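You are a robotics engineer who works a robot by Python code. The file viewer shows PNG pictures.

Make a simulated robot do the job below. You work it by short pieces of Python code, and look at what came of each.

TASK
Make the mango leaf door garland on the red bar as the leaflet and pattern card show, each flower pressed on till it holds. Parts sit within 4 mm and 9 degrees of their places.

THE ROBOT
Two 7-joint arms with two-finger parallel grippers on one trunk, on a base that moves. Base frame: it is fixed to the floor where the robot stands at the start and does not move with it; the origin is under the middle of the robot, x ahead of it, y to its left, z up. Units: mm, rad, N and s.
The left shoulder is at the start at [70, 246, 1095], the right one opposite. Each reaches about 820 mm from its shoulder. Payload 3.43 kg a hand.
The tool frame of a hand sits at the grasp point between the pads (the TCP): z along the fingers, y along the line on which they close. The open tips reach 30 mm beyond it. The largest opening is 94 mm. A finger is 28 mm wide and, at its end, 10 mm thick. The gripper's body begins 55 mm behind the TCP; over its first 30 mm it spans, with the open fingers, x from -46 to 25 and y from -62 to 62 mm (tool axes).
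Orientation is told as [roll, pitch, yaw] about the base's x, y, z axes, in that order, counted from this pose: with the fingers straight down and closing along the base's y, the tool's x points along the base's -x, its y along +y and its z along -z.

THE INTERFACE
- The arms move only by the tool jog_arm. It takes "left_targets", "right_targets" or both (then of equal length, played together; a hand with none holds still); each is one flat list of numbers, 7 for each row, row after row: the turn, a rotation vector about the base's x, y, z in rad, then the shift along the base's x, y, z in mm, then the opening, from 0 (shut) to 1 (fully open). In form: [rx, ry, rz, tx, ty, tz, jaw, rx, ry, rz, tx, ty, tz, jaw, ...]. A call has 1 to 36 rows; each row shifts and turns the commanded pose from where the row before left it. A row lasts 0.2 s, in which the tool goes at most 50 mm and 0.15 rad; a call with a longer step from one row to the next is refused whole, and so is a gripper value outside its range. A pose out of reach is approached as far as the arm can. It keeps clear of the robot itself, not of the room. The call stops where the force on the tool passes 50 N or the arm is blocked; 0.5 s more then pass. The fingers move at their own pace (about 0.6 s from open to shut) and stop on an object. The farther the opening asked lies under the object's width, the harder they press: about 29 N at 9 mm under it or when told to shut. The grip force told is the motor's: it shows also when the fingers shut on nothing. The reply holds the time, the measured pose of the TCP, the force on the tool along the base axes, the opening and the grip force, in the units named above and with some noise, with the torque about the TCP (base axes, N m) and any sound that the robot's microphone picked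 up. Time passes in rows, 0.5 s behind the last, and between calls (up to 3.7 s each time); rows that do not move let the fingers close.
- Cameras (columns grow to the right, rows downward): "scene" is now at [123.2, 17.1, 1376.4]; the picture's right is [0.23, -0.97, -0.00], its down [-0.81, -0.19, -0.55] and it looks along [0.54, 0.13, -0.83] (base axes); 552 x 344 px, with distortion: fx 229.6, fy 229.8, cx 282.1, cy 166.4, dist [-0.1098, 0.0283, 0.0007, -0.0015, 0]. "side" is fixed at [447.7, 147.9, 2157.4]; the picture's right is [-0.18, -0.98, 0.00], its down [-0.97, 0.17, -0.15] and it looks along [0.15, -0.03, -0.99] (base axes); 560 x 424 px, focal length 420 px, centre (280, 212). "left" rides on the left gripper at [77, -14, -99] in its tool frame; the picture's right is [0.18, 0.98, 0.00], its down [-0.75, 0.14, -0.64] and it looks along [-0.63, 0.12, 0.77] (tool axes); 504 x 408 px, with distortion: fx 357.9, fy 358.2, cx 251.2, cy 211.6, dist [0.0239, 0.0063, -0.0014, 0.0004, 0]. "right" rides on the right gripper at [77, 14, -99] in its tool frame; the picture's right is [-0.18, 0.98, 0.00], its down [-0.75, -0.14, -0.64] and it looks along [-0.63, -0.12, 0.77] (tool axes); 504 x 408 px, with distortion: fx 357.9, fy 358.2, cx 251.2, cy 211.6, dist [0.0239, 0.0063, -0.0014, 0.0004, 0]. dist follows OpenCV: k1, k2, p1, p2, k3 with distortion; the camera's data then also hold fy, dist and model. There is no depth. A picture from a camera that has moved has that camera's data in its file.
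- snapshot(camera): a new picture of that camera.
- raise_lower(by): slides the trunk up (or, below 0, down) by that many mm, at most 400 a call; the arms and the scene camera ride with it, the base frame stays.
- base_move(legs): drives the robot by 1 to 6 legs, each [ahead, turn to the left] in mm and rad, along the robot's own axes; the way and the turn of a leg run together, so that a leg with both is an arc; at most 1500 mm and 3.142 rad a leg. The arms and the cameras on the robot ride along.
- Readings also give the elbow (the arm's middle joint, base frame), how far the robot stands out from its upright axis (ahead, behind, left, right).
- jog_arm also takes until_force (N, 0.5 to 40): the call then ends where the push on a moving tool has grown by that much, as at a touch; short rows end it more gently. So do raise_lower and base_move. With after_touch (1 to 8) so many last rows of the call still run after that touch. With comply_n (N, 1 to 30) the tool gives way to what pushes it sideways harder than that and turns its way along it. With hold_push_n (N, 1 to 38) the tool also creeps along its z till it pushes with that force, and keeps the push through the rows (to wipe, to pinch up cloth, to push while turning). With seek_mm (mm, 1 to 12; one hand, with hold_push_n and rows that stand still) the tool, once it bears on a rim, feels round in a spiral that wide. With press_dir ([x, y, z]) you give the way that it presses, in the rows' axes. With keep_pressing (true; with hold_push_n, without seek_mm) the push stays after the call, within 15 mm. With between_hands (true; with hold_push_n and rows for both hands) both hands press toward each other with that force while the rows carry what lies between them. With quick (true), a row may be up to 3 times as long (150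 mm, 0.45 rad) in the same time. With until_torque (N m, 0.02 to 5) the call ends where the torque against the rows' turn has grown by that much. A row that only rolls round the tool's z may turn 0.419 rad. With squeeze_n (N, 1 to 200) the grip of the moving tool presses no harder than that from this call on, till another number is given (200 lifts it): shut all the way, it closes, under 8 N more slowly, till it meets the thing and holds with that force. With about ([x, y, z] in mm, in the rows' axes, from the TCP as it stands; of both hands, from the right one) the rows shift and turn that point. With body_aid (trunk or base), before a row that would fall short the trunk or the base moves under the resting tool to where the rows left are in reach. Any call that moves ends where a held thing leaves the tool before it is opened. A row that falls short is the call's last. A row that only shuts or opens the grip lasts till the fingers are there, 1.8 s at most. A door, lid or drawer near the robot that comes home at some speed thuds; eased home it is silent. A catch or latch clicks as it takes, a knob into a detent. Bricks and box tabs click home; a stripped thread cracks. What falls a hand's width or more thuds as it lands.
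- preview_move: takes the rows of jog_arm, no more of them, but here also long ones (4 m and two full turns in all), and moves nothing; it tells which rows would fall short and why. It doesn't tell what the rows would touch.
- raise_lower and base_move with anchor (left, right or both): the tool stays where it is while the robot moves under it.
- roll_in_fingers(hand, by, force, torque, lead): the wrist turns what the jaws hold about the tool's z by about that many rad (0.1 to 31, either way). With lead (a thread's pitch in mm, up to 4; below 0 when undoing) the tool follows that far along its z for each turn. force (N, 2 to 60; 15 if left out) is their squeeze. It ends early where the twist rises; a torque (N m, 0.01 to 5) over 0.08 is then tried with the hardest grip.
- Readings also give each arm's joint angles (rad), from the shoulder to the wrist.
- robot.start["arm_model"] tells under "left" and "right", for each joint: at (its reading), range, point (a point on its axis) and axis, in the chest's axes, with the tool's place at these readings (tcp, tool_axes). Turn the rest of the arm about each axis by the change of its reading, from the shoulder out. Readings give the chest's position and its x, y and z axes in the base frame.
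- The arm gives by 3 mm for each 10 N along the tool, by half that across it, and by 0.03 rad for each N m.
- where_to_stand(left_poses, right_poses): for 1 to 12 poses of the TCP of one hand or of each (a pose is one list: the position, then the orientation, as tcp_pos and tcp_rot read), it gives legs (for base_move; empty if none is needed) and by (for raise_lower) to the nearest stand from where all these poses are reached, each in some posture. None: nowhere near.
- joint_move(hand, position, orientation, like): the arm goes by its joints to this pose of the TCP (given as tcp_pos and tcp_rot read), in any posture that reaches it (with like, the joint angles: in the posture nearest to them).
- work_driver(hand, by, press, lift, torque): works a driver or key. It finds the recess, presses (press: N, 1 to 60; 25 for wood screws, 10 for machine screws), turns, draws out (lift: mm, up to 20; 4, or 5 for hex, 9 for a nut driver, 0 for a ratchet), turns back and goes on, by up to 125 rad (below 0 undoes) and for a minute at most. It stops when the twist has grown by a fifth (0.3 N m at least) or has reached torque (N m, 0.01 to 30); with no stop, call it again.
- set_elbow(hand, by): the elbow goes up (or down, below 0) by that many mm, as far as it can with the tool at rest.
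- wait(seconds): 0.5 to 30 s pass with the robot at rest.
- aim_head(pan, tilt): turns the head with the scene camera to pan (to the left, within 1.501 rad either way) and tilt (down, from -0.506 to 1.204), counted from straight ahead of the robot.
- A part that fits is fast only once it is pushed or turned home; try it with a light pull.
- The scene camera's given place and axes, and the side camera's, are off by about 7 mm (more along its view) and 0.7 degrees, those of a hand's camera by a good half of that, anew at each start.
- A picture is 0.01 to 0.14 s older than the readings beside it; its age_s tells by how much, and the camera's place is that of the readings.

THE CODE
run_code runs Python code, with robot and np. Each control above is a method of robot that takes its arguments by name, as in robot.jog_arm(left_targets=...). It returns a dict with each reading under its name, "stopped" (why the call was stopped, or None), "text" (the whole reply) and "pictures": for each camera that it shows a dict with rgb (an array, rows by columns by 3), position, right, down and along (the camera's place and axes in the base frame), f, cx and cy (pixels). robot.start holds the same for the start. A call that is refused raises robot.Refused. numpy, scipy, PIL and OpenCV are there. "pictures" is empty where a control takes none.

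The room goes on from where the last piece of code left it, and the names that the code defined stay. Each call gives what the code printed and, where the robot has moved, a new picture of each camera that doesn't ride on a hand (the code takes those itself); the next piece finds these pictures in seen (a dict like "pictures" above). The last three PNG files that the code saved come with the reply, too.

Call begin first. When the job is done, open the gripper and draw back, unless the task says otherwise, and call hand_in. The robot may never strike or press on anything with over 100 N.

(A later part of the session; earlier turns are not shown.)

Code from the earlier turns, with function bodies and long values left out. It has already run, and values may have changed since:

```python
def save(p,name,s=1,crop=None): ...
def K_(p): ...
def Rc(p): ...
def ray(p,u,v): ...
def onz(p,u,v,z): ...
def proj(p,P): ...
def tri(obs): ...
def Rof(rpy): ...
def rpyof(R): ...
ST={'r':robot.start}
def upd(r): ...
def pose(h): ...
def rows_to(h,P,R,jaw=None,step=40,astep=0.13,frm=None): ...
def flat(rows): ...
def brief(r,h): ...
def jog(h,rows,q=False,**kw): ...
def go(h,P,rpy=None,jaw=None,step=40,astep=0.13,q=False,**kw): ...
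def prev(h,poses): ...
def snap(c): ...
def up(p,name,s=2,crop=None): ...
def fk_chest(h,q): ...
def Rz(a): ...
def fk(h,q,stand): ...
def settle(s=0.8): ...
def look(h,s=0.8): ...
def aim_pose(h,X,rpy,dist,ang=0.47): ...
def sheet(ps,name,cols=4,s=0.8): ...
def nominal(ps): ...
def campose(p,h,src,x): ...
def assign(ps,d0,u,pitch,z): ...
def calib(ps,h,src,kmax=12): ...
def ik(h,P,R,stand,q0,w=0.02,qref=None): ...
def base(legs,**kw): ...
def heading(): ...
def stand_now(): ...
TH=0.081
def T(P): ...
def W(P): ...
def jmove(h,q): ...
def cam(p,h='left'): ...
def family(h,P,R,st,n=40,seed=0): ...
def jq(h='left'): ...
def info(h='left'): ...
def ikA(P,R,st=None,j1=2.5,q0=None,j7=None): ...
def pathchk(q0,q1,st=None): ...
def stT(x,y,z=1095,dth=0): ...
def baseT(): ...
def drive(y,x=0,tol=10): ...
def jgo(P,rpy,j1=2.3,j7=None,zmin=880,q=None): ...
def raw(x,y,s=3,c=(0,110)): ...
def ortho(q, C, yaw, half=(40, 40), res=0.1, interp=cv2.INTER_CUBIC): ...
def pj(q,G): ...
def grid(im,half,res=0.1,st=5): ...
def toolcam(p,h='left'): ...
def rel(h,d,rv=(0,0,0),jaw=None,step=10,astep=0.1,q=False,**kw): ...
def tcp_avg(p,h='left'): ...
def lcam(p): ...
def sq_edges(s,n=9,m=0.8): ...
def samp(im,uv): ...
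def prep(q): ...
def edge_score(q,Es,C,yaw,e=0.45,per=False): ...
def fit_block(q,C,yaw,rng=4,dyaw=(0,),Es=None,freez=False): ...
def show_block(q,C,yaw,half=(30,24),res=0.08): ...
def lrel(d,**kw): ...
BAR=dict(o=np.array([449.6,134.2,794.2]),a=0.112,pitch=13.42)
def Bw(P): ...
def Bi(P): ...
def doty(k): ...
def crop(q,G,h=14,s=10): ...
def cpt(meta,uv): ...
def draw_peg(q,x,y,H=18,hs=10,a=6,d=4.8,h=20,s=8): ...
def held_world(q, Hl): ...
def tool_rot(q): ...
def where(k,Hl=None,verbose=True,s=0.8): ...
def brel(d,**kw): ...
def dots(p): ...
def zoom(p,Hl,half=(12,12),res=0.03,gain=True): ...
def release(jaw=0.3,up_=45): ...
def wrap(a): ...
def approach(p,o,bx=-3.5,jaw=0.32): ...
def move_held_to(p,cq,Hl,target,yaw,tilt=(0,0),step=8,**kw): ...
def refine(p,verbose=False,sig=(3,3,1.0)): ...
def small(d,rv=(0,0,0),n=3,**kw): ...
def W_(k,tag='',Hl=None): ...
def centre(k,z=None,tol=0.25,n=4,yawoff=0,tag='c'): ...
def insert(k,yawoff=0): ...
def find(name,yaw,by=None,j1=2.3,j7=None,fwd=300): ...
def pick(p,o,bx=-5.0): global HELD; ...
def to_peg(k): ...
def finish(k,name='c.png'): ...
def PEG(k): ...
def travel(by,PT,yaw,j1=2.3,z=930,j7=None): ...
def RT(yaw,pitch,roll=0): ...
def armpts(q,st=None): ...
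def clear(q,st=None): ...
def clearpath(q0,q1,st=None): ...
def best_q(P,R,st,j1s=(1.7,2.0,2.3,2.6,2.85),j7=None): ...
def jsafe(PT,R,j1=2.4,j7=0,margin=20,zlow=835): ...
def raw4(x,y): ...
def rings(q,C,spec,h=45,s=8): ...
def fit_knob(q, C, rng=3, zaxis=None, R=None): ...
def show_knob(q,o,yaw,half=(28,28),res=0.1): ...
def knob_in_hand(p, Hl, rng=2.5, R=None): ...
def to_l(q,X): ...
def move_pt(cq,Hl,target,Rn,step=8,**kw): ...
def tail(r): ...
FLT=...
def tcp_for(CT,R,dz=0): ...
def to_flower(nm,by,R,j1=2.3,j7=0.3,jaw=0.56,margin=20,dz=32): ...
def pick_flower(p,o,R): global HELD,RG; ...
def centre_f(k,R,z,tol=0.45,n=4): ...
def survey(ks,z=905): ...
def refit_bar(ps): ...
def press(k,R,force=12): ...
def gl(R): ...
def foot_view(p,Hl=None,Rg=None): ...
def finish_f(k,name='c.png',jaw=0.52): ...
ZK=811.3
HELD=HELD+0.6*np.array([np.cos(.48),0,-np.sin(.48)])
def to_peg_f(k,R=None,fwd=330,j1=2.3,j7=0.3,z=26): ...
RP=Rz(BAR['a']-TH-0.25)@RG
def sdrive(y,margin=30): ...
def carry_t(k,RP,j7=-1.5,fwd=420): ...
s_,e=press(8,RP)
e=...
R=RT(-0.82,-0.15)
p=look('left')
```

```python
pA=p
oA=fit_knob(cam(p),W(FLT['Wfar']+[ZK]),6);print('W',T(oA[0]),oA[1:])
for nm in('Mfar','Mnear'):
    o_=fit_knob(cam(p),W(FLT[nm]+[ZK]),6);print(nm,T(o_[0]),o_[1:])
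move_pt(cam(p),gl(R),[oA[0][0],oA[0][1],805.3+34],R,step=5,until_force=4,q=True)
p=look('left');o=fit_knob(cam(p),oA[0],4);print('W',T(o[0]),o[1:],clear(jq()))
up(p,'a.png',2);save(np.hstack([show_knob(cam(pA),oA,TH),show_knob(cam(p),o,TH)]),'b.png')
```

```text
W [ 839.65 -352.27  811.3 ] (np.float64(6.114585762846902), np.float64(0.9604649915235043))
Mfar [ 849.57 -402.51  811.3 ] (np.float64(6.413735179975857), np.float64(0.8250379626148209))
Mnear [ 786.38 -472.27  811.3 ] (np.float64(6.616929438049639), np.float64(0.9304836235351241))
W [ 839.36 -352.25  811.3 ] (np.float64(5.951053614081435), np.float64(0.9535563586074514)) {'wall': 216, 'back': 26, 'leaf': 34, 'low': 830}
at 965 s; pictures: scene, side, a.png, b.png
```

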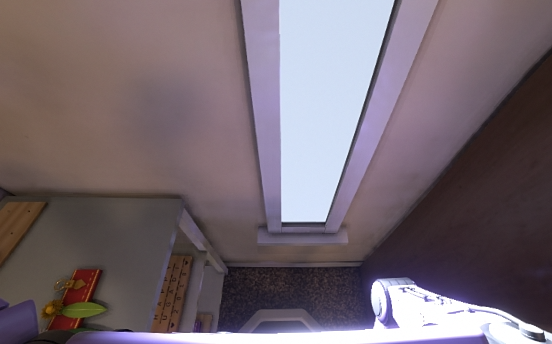

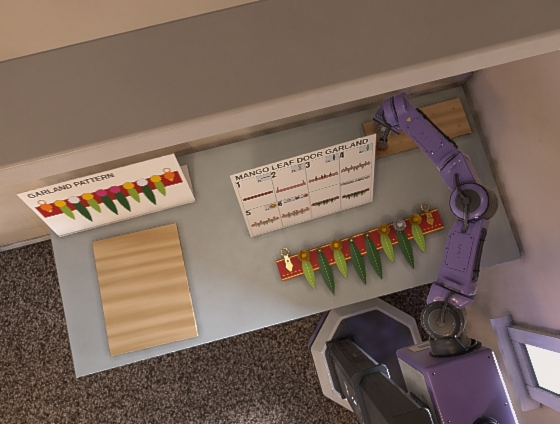

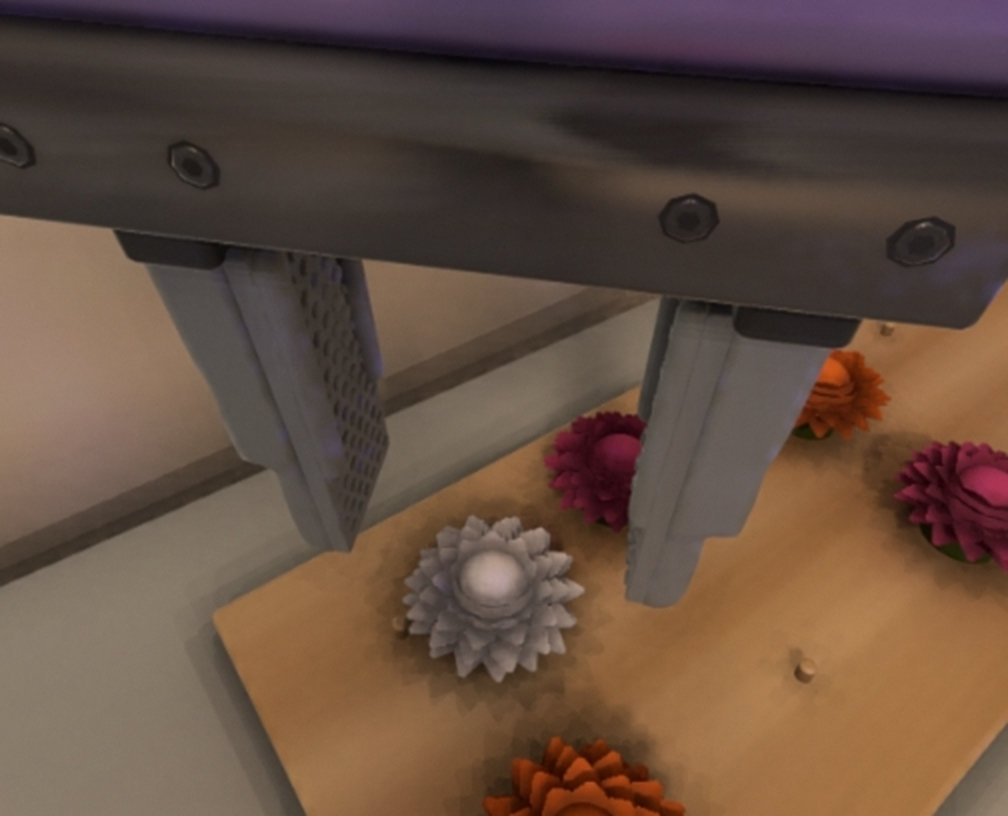

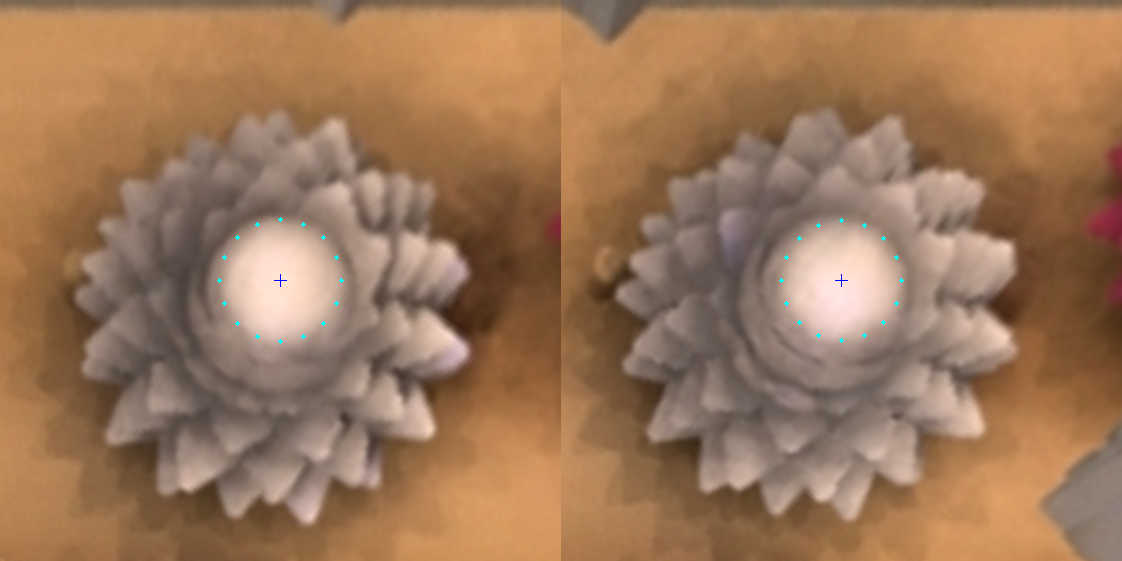

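```python
_gl=gl
gl=lambda R: np.array([0,1.05,-23.8])
p3=pick_flower(p,o,R)
gl=_gl
save(foot_view(p3),'c.png');print(HELD)
```

```text
near [ 838.53 -351.7   811.3 ] (np.float64(6.511053413771362), np.float64(0.9016389999381527))
down [ 839.89 -351.49  811.3 ] [ -0.54   0.28 -24.41] 829.5211199634091
grip w 40.6 F [-0.3, 0.6, -0.6] foot [ -3.17   1.22 -38.4 ] knob [  0.12   1.28 -17.15] (np.float64(6.481386477253645), np.float64(0.8676291215113351))
lifted knob [  0.22   1.13 -17.16] w 40.6
[ -3.17   1.05 -38.4 ]
at 975 s; pictures: scene, side, b.png, c.png
```

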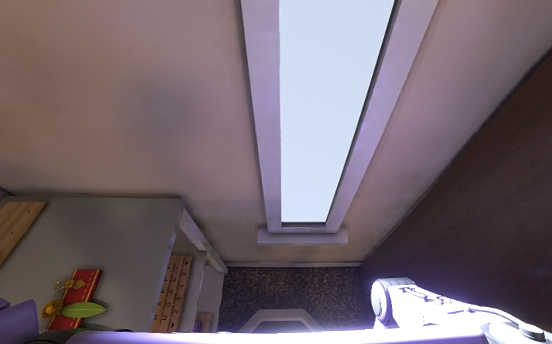

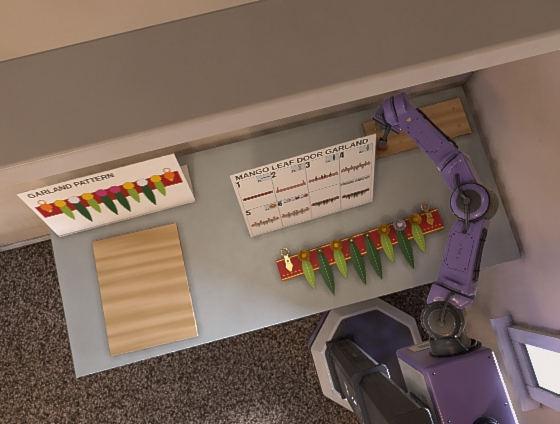

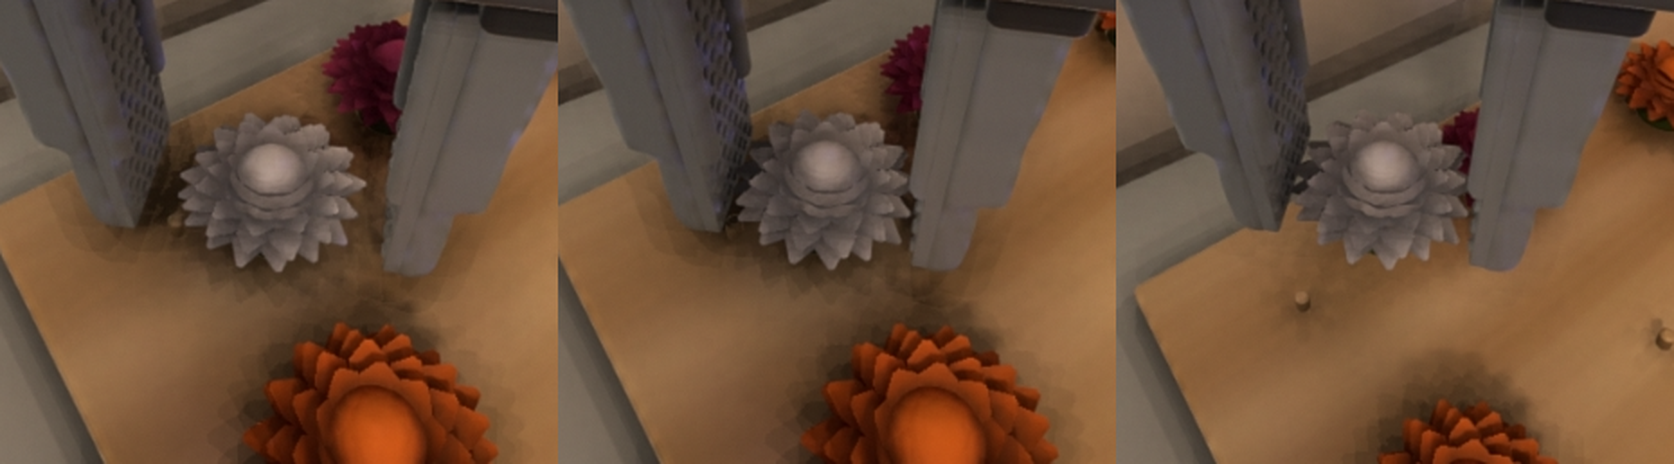

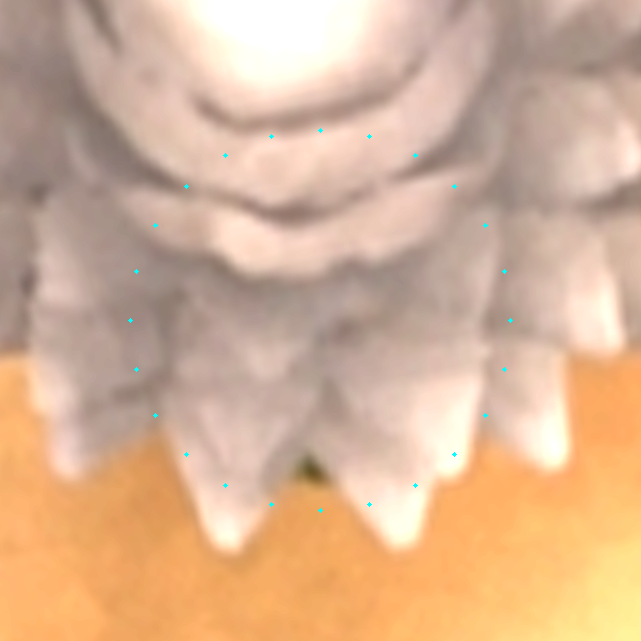

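```python
HELD[0]+=1.0
rel('left',W([-20,-35,0])+[0,0,35],step=10,q=True);print(clear(jq()))
jsafe([740,-430,925],RG,j1=2.2,j7=-0.7)
RP=Rz(BAR['a']-TH-0.63)@RG
carry_t(3,RP,j7=-1.3,fwd=380)
e,rp,p,q=W_(3,'arr');print(knob_in_hand(p,ST['kl'])[0],ST['kl']);up(p,'a.png',2)
save(np.hstack([np.clip(draw_peg(q,PEG(3)[0],PEG(3)[1],h=32,s=10)*1.5,0,255),foot_view(p)[:640,:640]]),'b.png')
```

```text
{'wall': 189, 'back': 46, 'leaf': 50, 'low': 868}
jm {'wall': 144, 'back': 46, 'leaf': 50, 'low': 868} stop None F [-0.5, 0.1, -1.2]
   q [ 2.23  0.46 -1.35  1.54  1.39 -1.24 -0.76] elbow T [ 410.58 -453.21 1238.6 ] tcp T [ 740.04 -429.89  923.8 ]
jm {'wall': 150, 'back': 121, 'leaf': 113, 'low': 892} stop None F [-0.3, -0.1, 0.2]
   q [ 2.63  0.24 -1.16  1.96  0.97 -0.94 -1.25] elbow T [ 353.44 -400.71 1323.6 ] tcp T [ 619.66 -456.94  930.1 ]
drive clear {'wall': 165, 'back': 248, 'leaf': 102, 'low': 898}
drive -> [7.252, -105.934, 0.011] stop None
jm {'wall': 142, 'back': 245, 'leaf': 91, 'low': 883} stop None F [0.5, 0.5, -0.5]
   q [ 2.46 -0.12 -0.89  2.06  1.25 -0.94 -1.04] elbow T [ 243.81 -371.85 1304.8 ] tcp T [ 504.   -485.07  914.8 ]
drive clear {'wall': 138, 'back': 365, 'leaf': 136, 'low': 883}
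drive -> [2.914, 333.758, 0.003] stop None
jm {'wall': 579, 'back': 362, 'leaf': 110, 'low': 836} stop None F [0.5, 0.2, -0.5]
   q [ 2.31 -0.1  -0.9   2.09  1.48 -0.92 -1.24] elbow T [ 248.12   37.15 1275.  ] tcp T [501.02 -31.14 869.3 ]
   arr off [-0.75  0.8  36.05] rpy [-0.002, -0.155, -1.442] n 2 sh [0.12 0.19 0.19] F [0.2, -0.2, 0.2]
[  1.88   0.63 -17.42] [  0.12   1.28 -17.15]
at 988 s; pictures: scene, side, a.png, b.png
```

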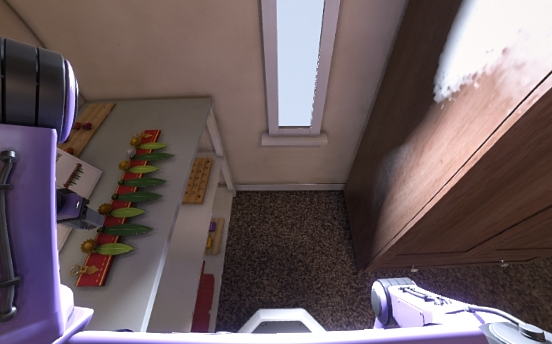

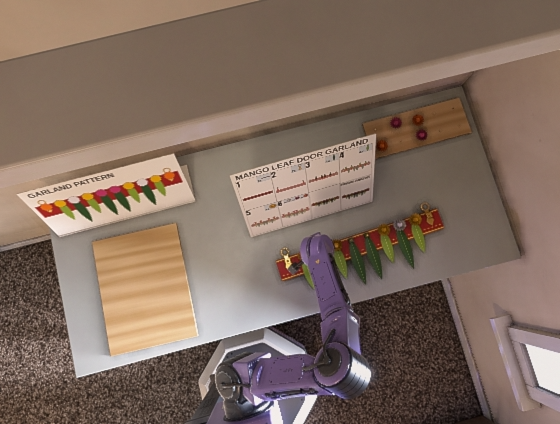

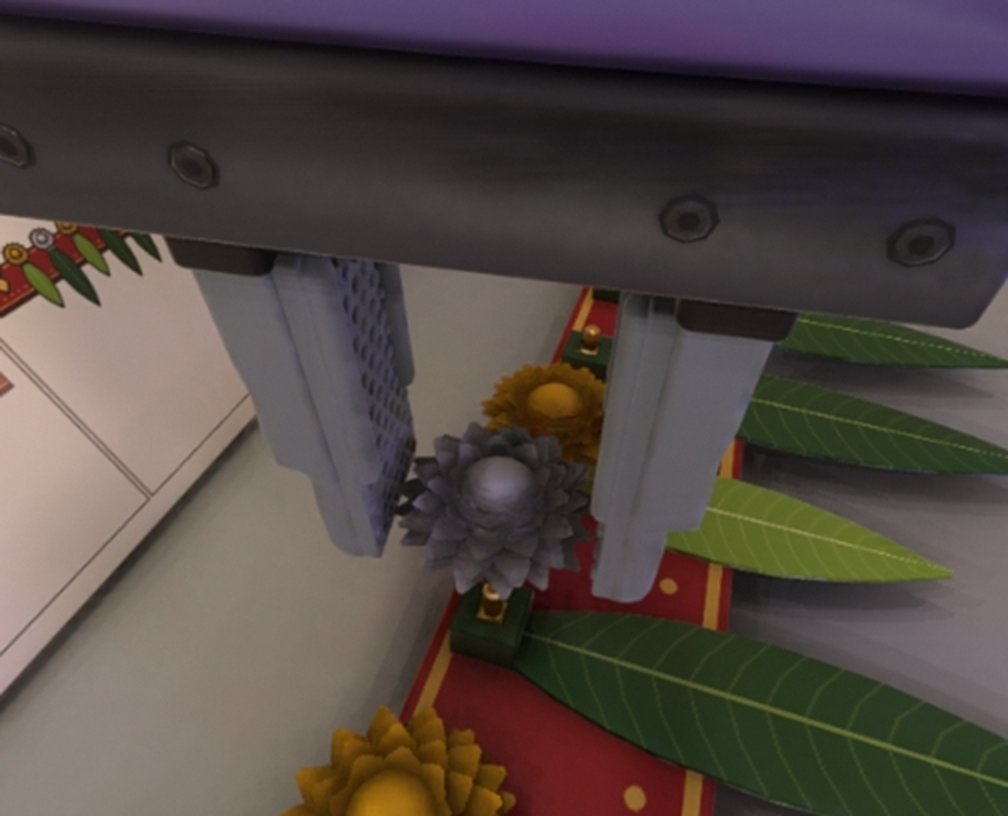

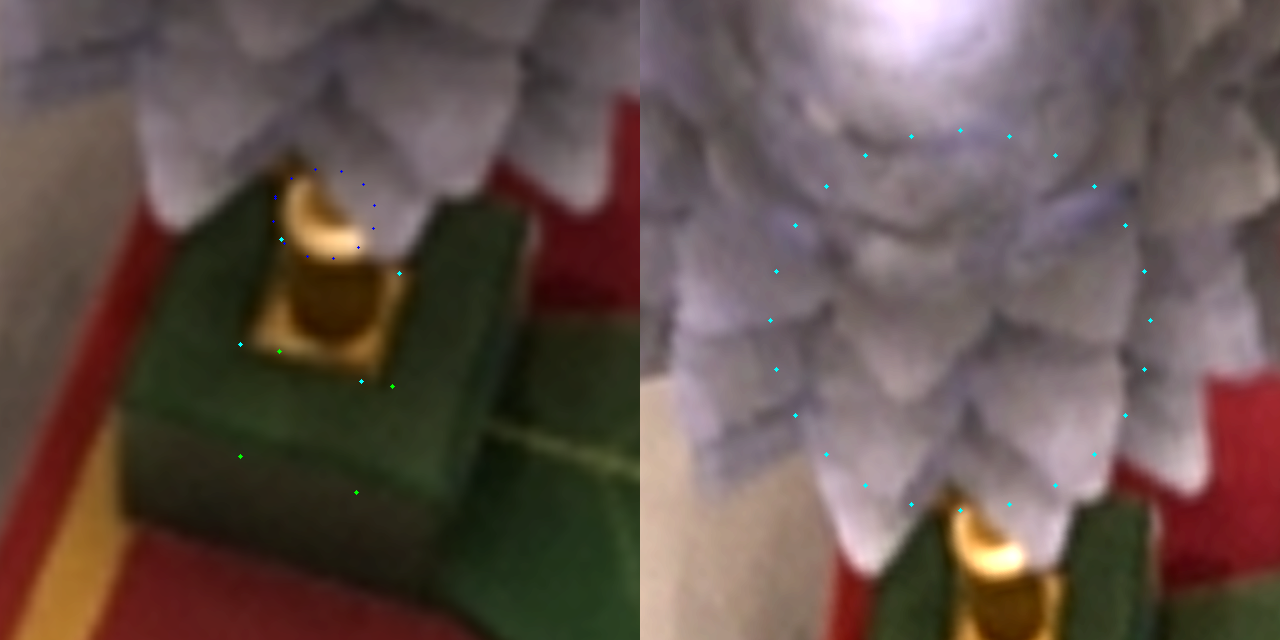

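```python
s_,e=press(3,RP);print(s_,e)
```

```text
c off [-0.7   0.72 36.07] rpy [-0.002, -0.155, -1.442] n 2 sh [0.1  0.18 0.21] F [-0.5, -0.7, 0.3]
   c off [ 0.26 -0.42 22.05] rpy [-0.0, -0.155, -1.443] n 2 sh [-0.54 -0.36 -0.23] F [-0.5, 0.6, 0.7]
   c off [-1.48  0.28 22.06] rpy [-0.002, -0.155, -1.446] n 1 sh [-0.08  0.02 -0.  ] F [0.4, 0.3, -0.1]
   c off [-0.35  0.16 21.44] rpy [-0.0, -0.156, -1.442] n 2 sh [-0.93 -0.32 -0.43] F [0.1, -0.1, 0.4]
   >> heard: snap
   touch off [-0.97  0.12 11.3 ] rpy [-0.004, -0.157, -1.445] n 1 sh [-0.96  0.18 -0.01] F [2.8, -0.6, 5.8]
left t 999.6 pos [503.8   8.1 843.5] rot [-0.009, -0.153, -1.318] F [-1.9, 2.0, 2.4] w 40.6 gf 18.6 stop stopped in row 7 (left hand): the force on the tool changed by as much as was asked; the commanded pose now lies on the row's line, as far along as the tool got
   home off [-0.9   0.2  11.42] rpy [-0.007, -0.156, -1.445] n 1 sh [-0.04  0.28 -0.01] F [0.1, 0.6, 2.1]
knob in hand [  2.07   0.68 -17.46] [  0.12   1.28 -17.15]
True [-0.9   0.2  11.42]
at 1000 s; pictures: scene, side, c.png
```

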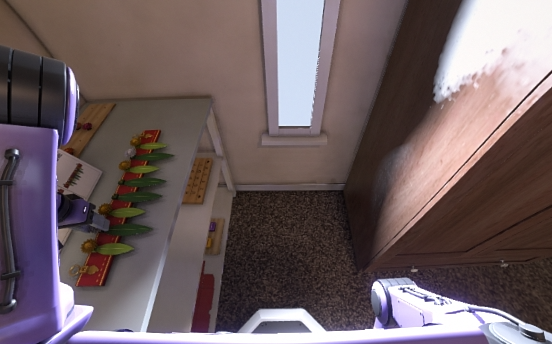

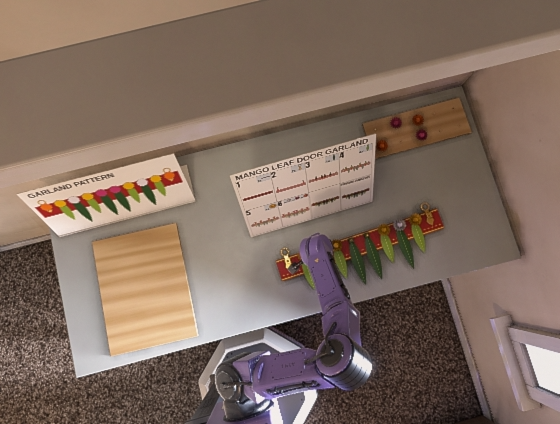

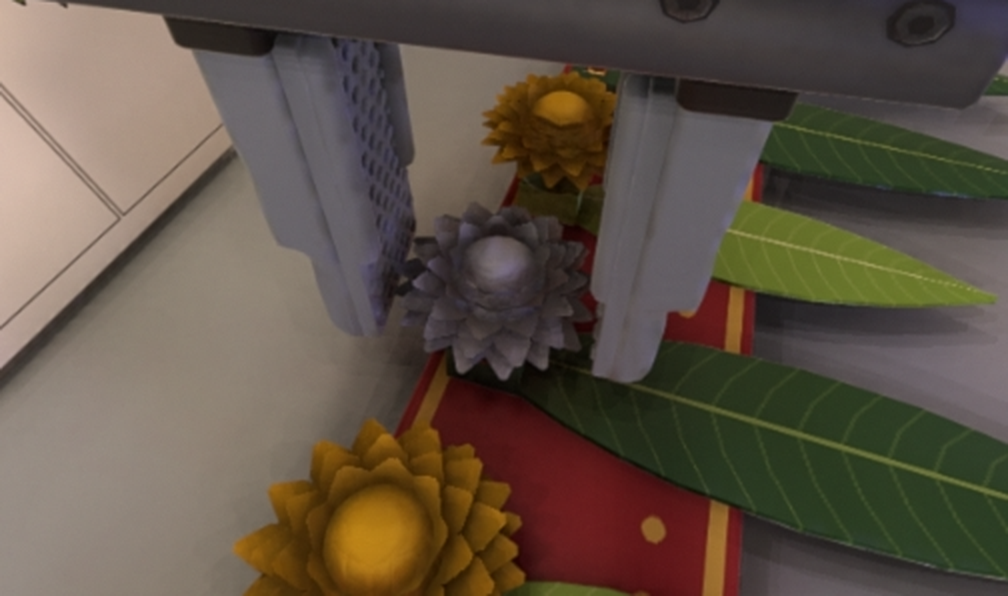

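```python
p=finish_f(3)
FLT['Mnear']=[786.4,-472.3];FLT['Mfar']=[849.5,-402.5]
for nm,by,yaw,pit in[('Mnear',-190,0,-0.3),('Mnear',-190,-0.3,-0.3),('Mfar',-190,0,-0.3),('Mfar',-190,-0.8,-0.3),('Onear',-190,0,-0.3),('Onear',-190,0.3,-0.3),('Onear',-150,0,-0.15),('Ofar',-190,-0.6,-0.3),('Ofar',-190,-1.0,-0.3)]:
  R=RT(yaw,pit)
  for j1 in (2.1,2.4):
    st=stT(5,by);q,e=ikA(W(tcp_for(FLT[nm],R)),R,st=st,j1=j1,j7=yaw);print(nm,by,yaw,pit,j1,np.round(q,2),round(e,2),clear(q,st))
```

```text
dots [12] shift [ 0.63 -1.49  0.04] 0.0 rms 0.0
flower 3 [-0.12 -1.33 31.5 ] (np.float64(6.187292198400708), np.float64(0.971003780850259))
Mnear -190 0 -0.3 2.1 [ 2.1   0.63 -1.03  1.35  1.01 -0.74  0.16] 0.0 {'wall': 140, 'back': 125, 'leaf': 169, 'low': 796}
Mnear -190 0 -0.3 2.4 [ 2.4   0.79 -0.91  1.35  0.31 -0.6   0.52] 0.0 {'wall': 140, 'back': 125, 'leaf': 169, 'low': 796}
Mnear -190 -0.3 -0.3 2.1 [ 2.1   0.63 -1.06  1.38  1.24 -0.77 -0.31] 0.0 {'wall': 136, 'back': 108, 'leaf': 152, 'low': 796}
Mnear -190 -0.3 -0.3 2.4 [ 2.4   0.78 -0.96  1.38  0.6  -0.58 -0.04] 0.0 {'wall': 136, 'back': 108, 'leaf': 152, 'low': 796}
Mfar -190 0 -0.3 2.1 [ 2.1   0.87 -1.09  1.12  1.03 -0.84  0.1 ] 0.0 {'wall': 195, 'back': 62, 'leaf': 102, 'low': 796}
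Mfar -190 0 -0.3 2.4 [ 2.4   0.97 -1.03  1.12  0.48 -0.73  0.32] 0.0 {'wall': 209, 'back': 62, 'leaf': 96, 'low': 796}
Mfar -190 -0.8 -0.3 2.1 [ 2.1   0.96 -1.16  1.06  1.4  -1.06 -0.87] 0.0 {'wall': 214, 'back': 24, 'leaf': 60, 'low': 796}
Mfar -190 -0.8 -0.3 2.4 [ 2.4   1.04 -1.14  1.06  0.99 -0.91 -0.79] 0.0 {'wall': 214, 'back': 24, 'leaf': 54, 'low': 796}
Onear -190 0 -0.3 2.1 [ 2.1   0.7  -1.26  1.57  1.5  -0.82 -0.4 ] 0.0 {'wall': 165, 'back': 125, 'leaf': 35, 'low': 796}
Onear -190 0 -0.3 2.4 [ 2.4   0.77 -1.25  1.57  1.07 -0.6  -0.29] 0.0 {'wall': 211, 'back': 125, 'leaf': 35, 'low': 796}
Onear -190 0.3 -0.3 2.1 [ 2.1   0.69 -1.23  1.53  1.29 -0.77  0.06] 0.0 {'wall': 162, 'back': 108, 'leaf': 53, 'low': 796}
Onear -190 0.3 -0.3 2.4 [ 2.4   0.77 -1.21  1.53  0.79 -0.58  0.25] 0.0 {'wall': 210, 'back': 108, 'leaf': 53, 'low': 796}
Onear -150 0 -0.15 2.1 [ 2.1   0.75 -1.2   1.36  1.26 -0.99 -0.04] 0.0 {'wall': 214, 'back': 112, 'leaf': 33, 'low': 794}
Onear -150 0 -0.15 2.4 [ 2.4   0.84 -1.16  1.36  0.79 -0.82  0.11] 0.0 {'wall': 260, 'back': 112, 'leaf': 33, 'low': 794}
Ofar -190 -0.6 -0.3 2.1 [ 2.1   0.88 -0.99  1.03  1.09 -0.9  -0.45] 0.0 {'wall': 133, 'back': 41, 'leaf': 136, 'low': 796}
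Ofar -190 -0.6 -0.3 2.4 [ 2.4   1.01 -0.88  1.03  0.51 -0.78 -0.25] 0.0 {'wall': 133, 'back': 41, 'leaf': 126, 'low': 796}
Ofar -190 -1.0 -0.3 2.1 [ 2.1   0.96 -0.98  0.94  1.19 -1.05 -0.84] 0.0 {'wall': 146, 'back': 30, 'leaf': 118, 'low': 796}
Ofar -190 -1.0 -0.3 2.4 [ 2.4   1.08 -0.88  0.94  0.66 -0.93 -0.7 ] 0.0 {'wall': 146, 'back': 30, 'leaf': 107, 'low': 796}
at 1004 s; pictures: scene, side, c.png
```

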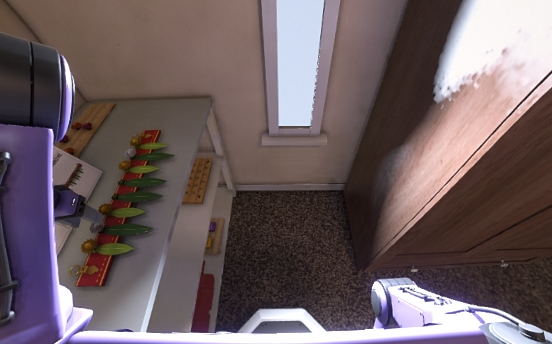

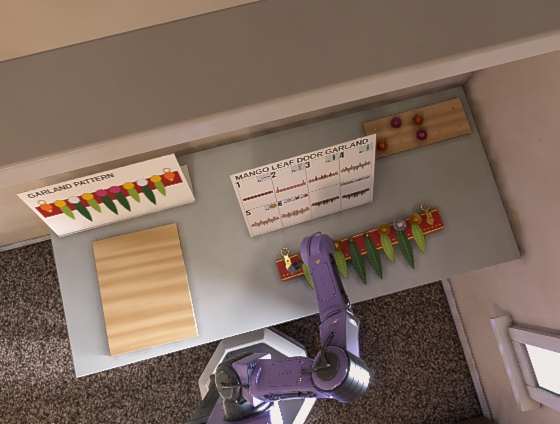

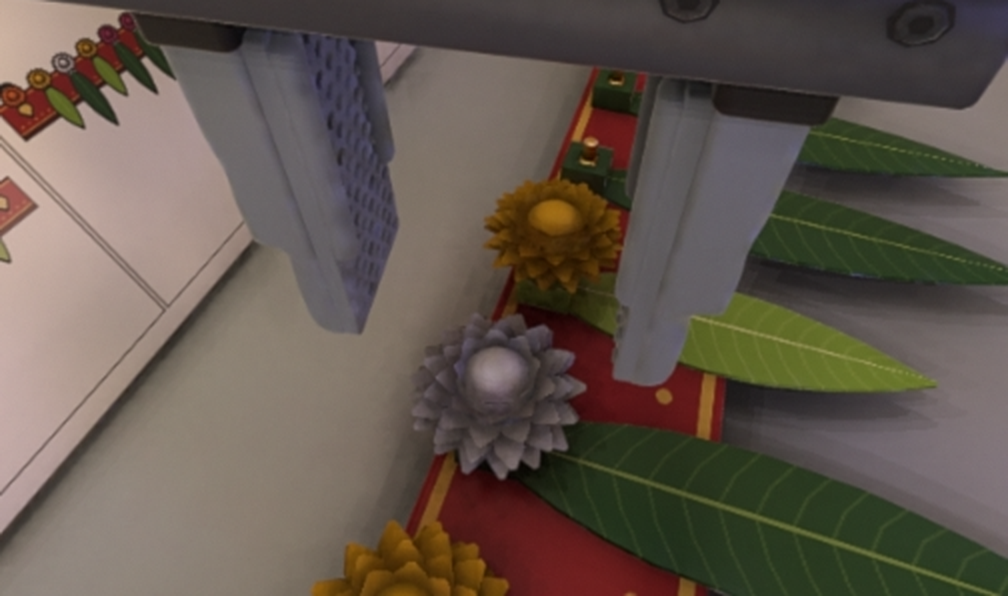

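```python
def fetch(nm,yaw,pit,by=-192,j1=2.15,via=[735,-450,925]):
    R=RT(yaw,pit)
    rel('left',[0,0,35],jaw=0.56,q=True)
    jsafe([500,baseT()[1]-330,935],RT(-0.82,-0.15),j1=2.4,j7=-0.7)
    sdrive(by)
    jsafe(via,R,j1=2.2,j7=yaw)
    jsafe(tcp_for(FLT[nm],R,34),R,j1=j1,j7=yaw,zlow=822)
    p=look('left');o=fit_knob(cam(p),W(FLT[nm]+[ZK]),5);print(nm,T(o[0]),o[1:])
    up(p,'a.png',2);save(show_knob(cam(p),o,TH),'b.png');return p,o,R
p,o,R=fetch('Mnear',0,-0.3)
```

```text
jm {'wall': 597, 'back': 358, 'leaf': 114, 'low': 887} stop None F [0.0, 0.9, -0.2]
   q [ 2.45 -0.26 -1.01  2.22  1.32 -0.98 -0.57] elbow T [ 202.28   69.46 1302.2 ] tcp T [500.02   4.76 935.  ]
drive clear {'wall': 83, 'back': 363, 'leaf': 127, 'low': 904}
drive -> [2.393, -186.806, -0.005] stop None
jm {'wall': 80, 'back': 169, 'leaf': 140, 'low': 892} stop None F [-0.6, -0.8, -0.6]
   q [ 2.22  0.35 -1.28  1.64  1.23 -0.93  0.05] elbow T [ 371.05 -475.38 1243.3 ] tcp T [ 734.52 -449.71  925.  ]
jm {'wall': 132, 'back': 125, 'leaf': 139, 'low': 830} stop None F [0.5, 0.0, 0.3]
   q [ 2.17  0.59 -1.1   1.36  0.99 -0.81  0.21] elbow T [ 426.87 -455.13 1211.5 ] tcp T [ 778.04 -473.5   862.1 ]
Mnear [ 785.76 -472.73  811.3 ] (np.float64(6.007468184356949), np.float64(0.8952845625730578))
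at 1014 s; pictures: scene, side, a.png, b.png
```

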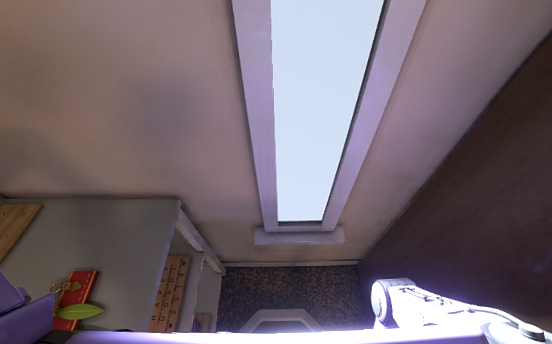

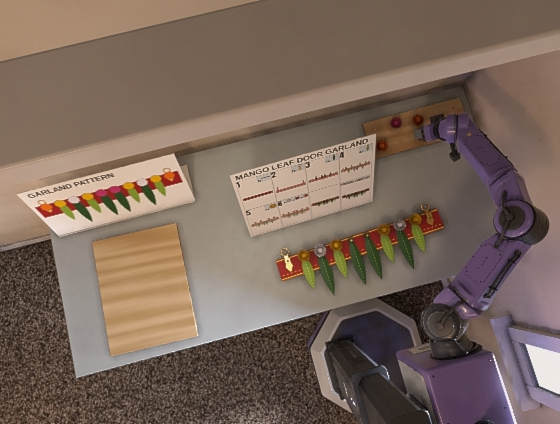

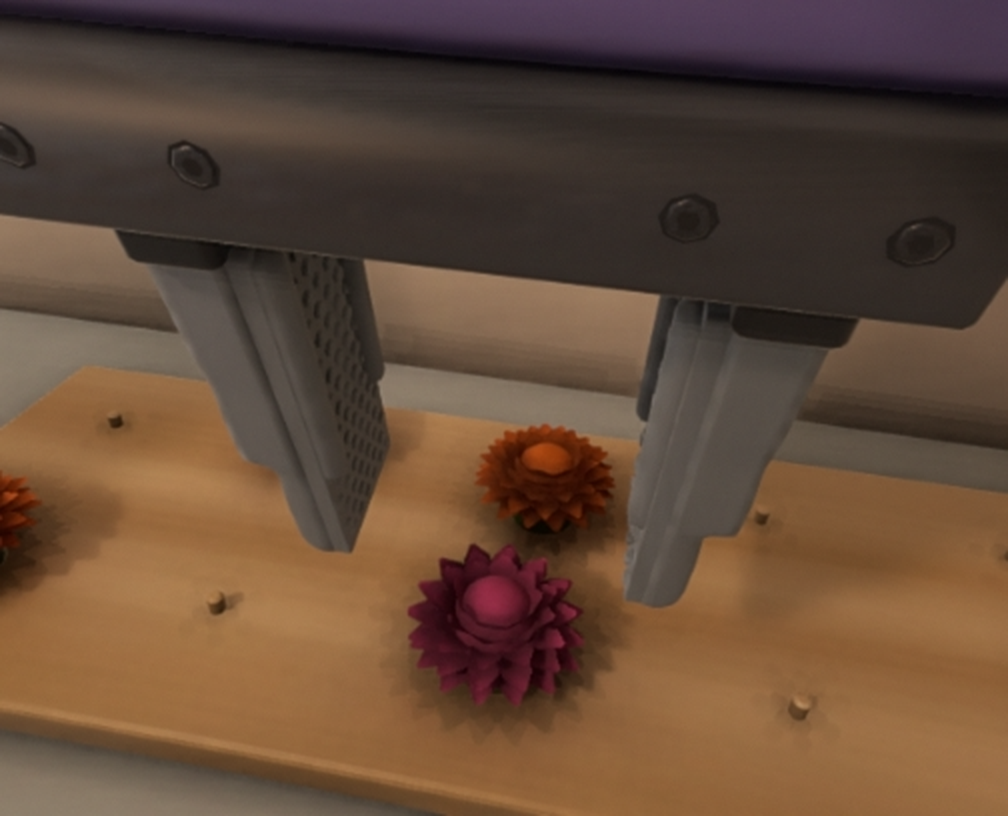

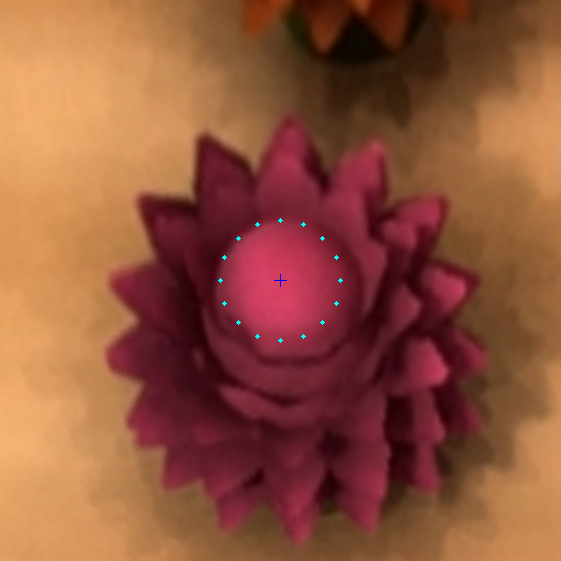

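```python
p3=pick_flower(p,o,R)
save(foot_view(p3),'c.png');print(HELD)
```

```text
near [ 785.12 -473.9   811.3 ] (np.float64(6.4123274667790575), np.float64(0.9247825417253118))
down [ 786.03 -473.57  811.3 ] [  0.66   0.81 -23.42] 827.492982493588
grip w 40.4 F [-0.4, 0.5, -0.1] foot [ -2.91   0.83 -38.86] knob [  3.52   0.75 -18.34] (np.float64(6.4659881893389874), np.float64(0.8834670378041017))
lifted knob [  3.51   0.81 -18.33] w 40.4
[ -2.91   1.05 -38.86]
at 1025 s; pictures: scene, side, b.png, c.png
```

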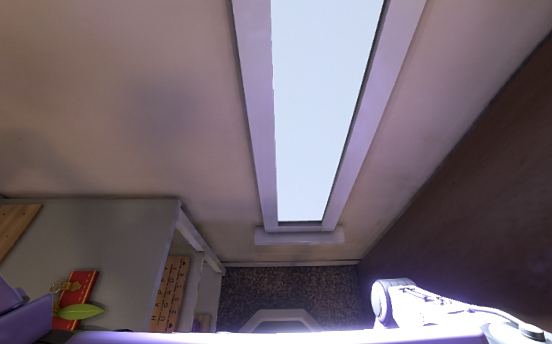

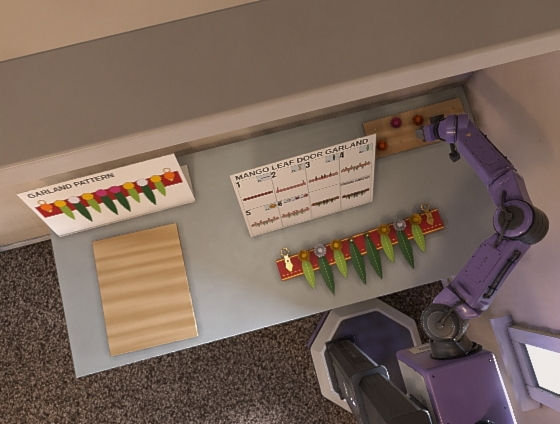

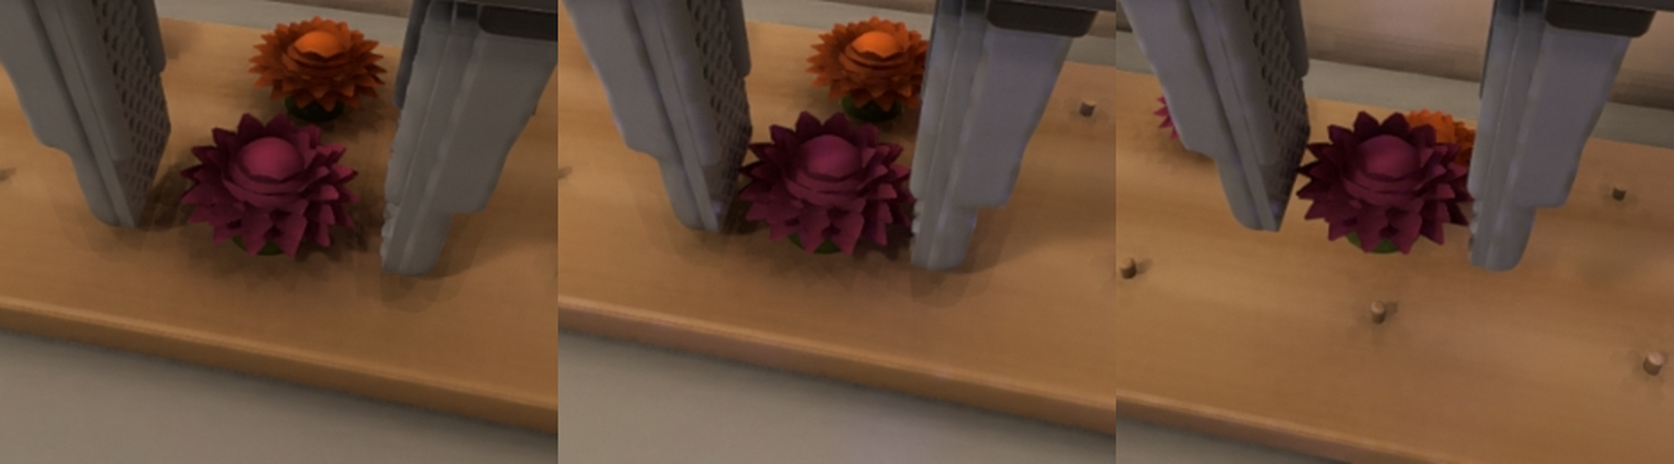

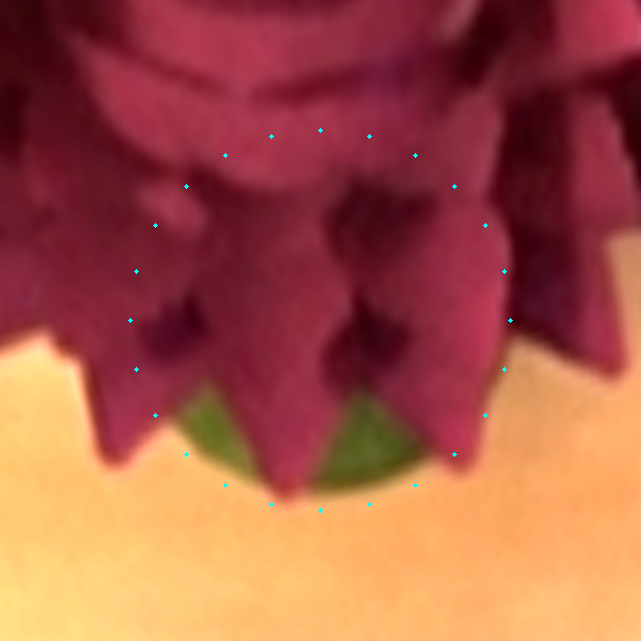

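```python
HELD[0]+=0.7
def arrive(k):
    e,rp,p,q=W_(k,'arr');print(knob_in_hand(p,ST['kl'])[0],ST['kl']);up(p,'a.png',2)
    save(np.hstack([np.clip(draw_peg(q,PEG(k)[0],PEG(k)[1],h=32,s=10)*1.5,0,255),foot_view(p)[:640,:640]]),'b.png');return p
rel('left',W([-20,0,0])+[0,0,45],step=10,q=True)
RP=Rz(BAR['a']-TH-1.45)@RG
carry_t(6,RP,j7=-1.45,fwd=410)
p=arrive(6)
```

```text
jm {'wall': 138, 'back': 146, 'leaf': 138, 'low': 873} stop None F [0.3, 0.2, -0.7]
   q [ 2.65  0.28 -1.24  2.01  1.22 -0.94 -1.51] elbow T [ 354.89 -393.91 1329.5 ] tcp T [ 619.13 -452.38  928.9 ]
drive clear {'wall': 190, 'back': 246, 'leaf': 83, 'low': 896}
drive -> [3.632, -109.754, -0.004] stop None
jm {'wall': 118, 'back': 245, 'leaf': 85, 'low': 882} stop None F [-0.3, 0.0, 0.1]
   q [ 2.45 -0.06 -0.89  2.04  1.43 -0.88 -1.21] elbow T [ 253.81 -377.27 1307.2 ] tcp T [ 511.56 -520.5   915.1 ]
drive clear {'wall': 119, 'back': 353, 'leaf': 128, 'low': 883}
drive -> [5.111, 207.567, -0.005] stop None
jm {'wall': 434, 'back': 353, 'leaf': 106, 'low': 835} stop None F [0.3, -0.3, 0.4]
   q [ 2.3  -0.06 -0.89  2.07  1.68 -0.9  -1.41] elbow T [ 256.04  -92.72 1274.7 ] tcp T [ 509.57 -189.15  868.9 ]
   arr off [-0.49  0.97 36.61] rpy [-0.005, -0.303, -1.45] n 1 sh [-0.22  0.78 -0.08] F [0.1, 0.0, -0.6]
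[  3.72   0.46 -18.4 ] [  3.52   0.75 -18.34]
at 1036 s; pictures: scene, side, a.png, b.png
```

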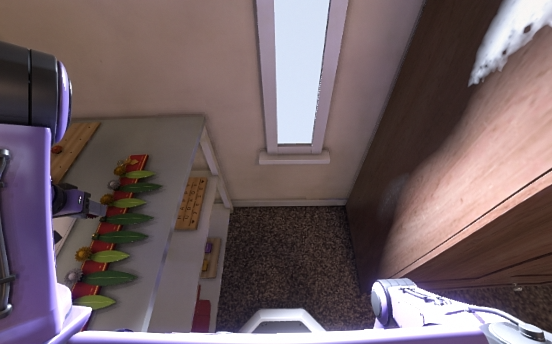

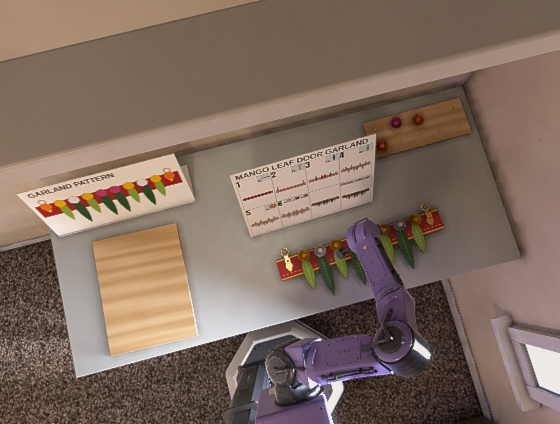

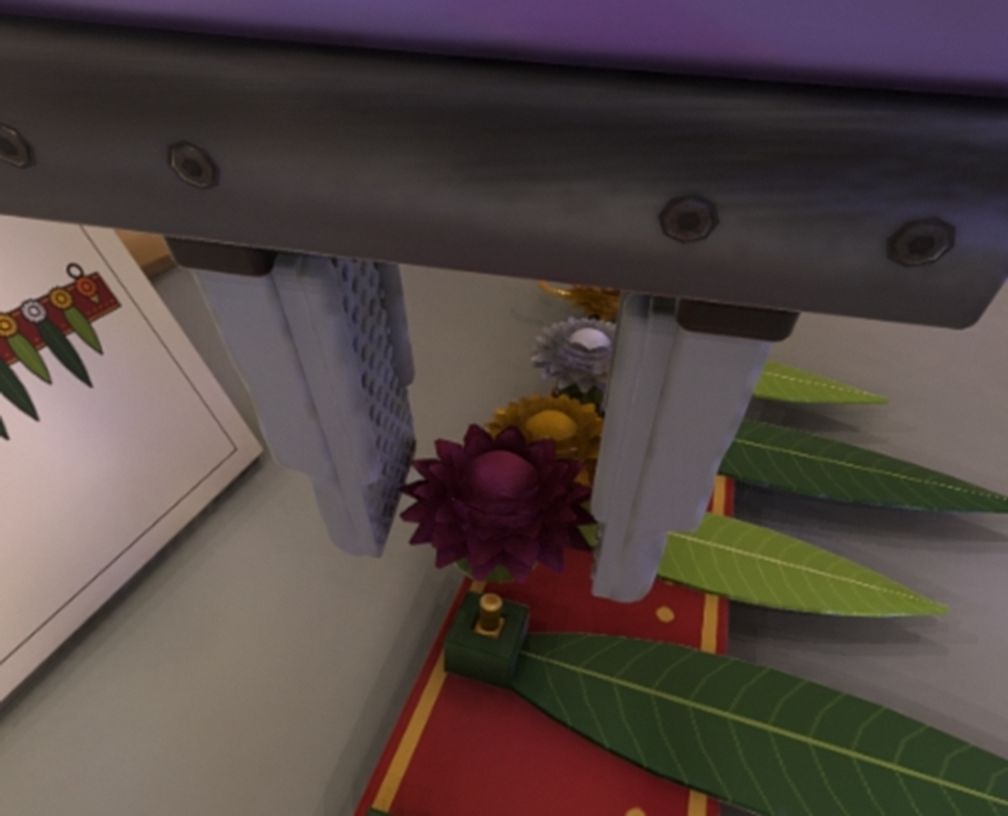

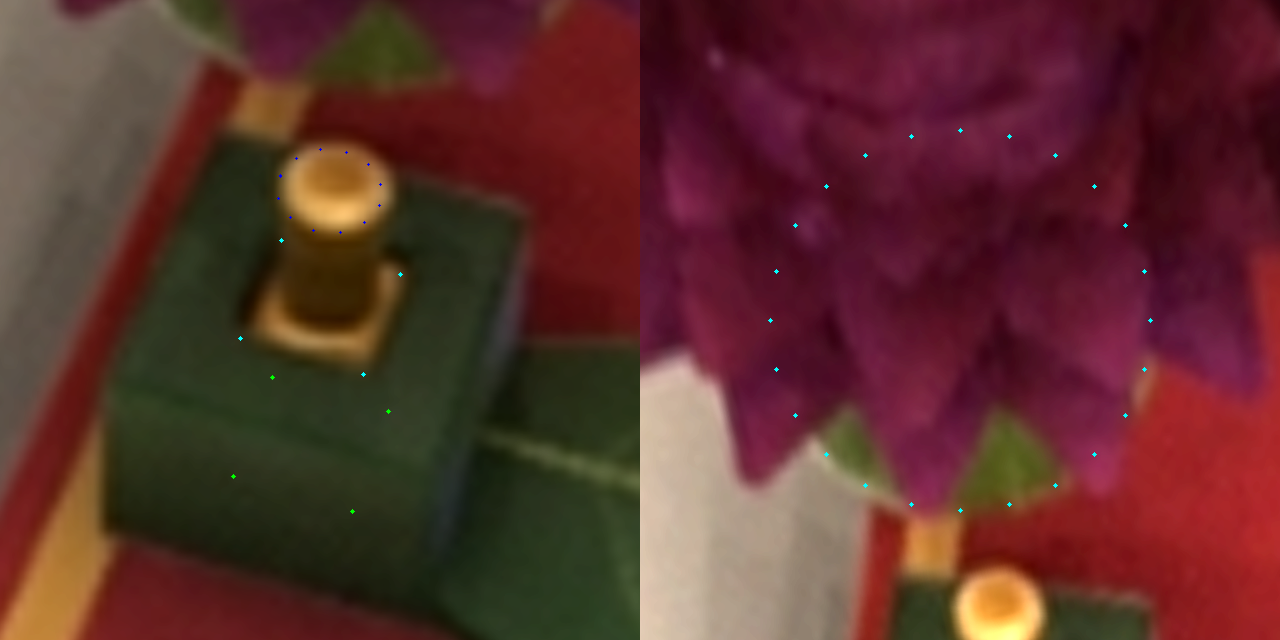

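```python
s_,e=press(6,RP);print(s_,e)
if s_ and e[2]<12: p=finish_f(6,'b.png')
```

```text
c off [-0.49  0.9  36.61] rpy [-0.005, -0.303, -1.45] n 1 sh [-0.25  0.82 -0.08] F [-1.1, -0.5, -0.4]
   c off [-1.38 -0.69 20.39] rpy [-0.004, -0.303, -1.445] n 2 sh [-0.52 -0.27 -0.16] F [0.5, 0.1, 0.5]
   c off [-0.11  0.07 22.53] rpy [-0.005, -0.303, -1.446] n 2 sh [-0.75 -0.73 -0.49] F [0.8, 1.3, 0.3]
   c off [-1.09  0.04 22.39] rpy [-0.004, -0.302, -1.446] n 2 sh [-0.47 -0.16  0.43] F [1.1, 0.6, -0.5]
left t 1046.1 pos [ 523.7 -147.3  843.1] rot [-0.006, -0.308, -1.32] F [2.6, -3.2, 1.6] w 40.4 gf 18.5 stop stopped in row 17 (left hand): the force on the tool changed by as much as was asked; the commanded pose now lies on the row's line, as far along as the tool got
   >> heard: snap
   touch off [-0.52 -0.7  10.59] rpy [-0.007, -0.308, -1.442] n 2 sh [-0.75 -0.4  -0.76] F [3.0, -2.4, 1.9]
left t 1049.0 pos [ 523.8 -147.2  843.1] rot [-0.009, -0.31, -1.319] F [1.2, 0.1, 0.8] w 40.4 gf 18.6 stop stopped in row 9 (left hand): the force on the tool changed by as much as was asked; the commanded pose now lies on the row's line, as far along as the tool got
   home off [-0.49 -0.69 10.6 ] rpy [-0.006, -0.305, -1.441] n 2 sh [-0.82 -0.02 -0.61] F [3.4, -2.0, 0.2]
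knob in hand [  3.99   0.6  -18.49] [  3.52   0.75 -18.34]
True [-0.49 -0.69 10.6 ]
dots [24] shift [ 0.48  0.18 -0.01] 0.0 rms 0.0
flower 6 [-0.26 -1.56 31.5 ] (np.float64(6.024341058162828), np.float64(0.940898227579466))
at 1053 s; pictures: scene, side, c.png, b.png
```

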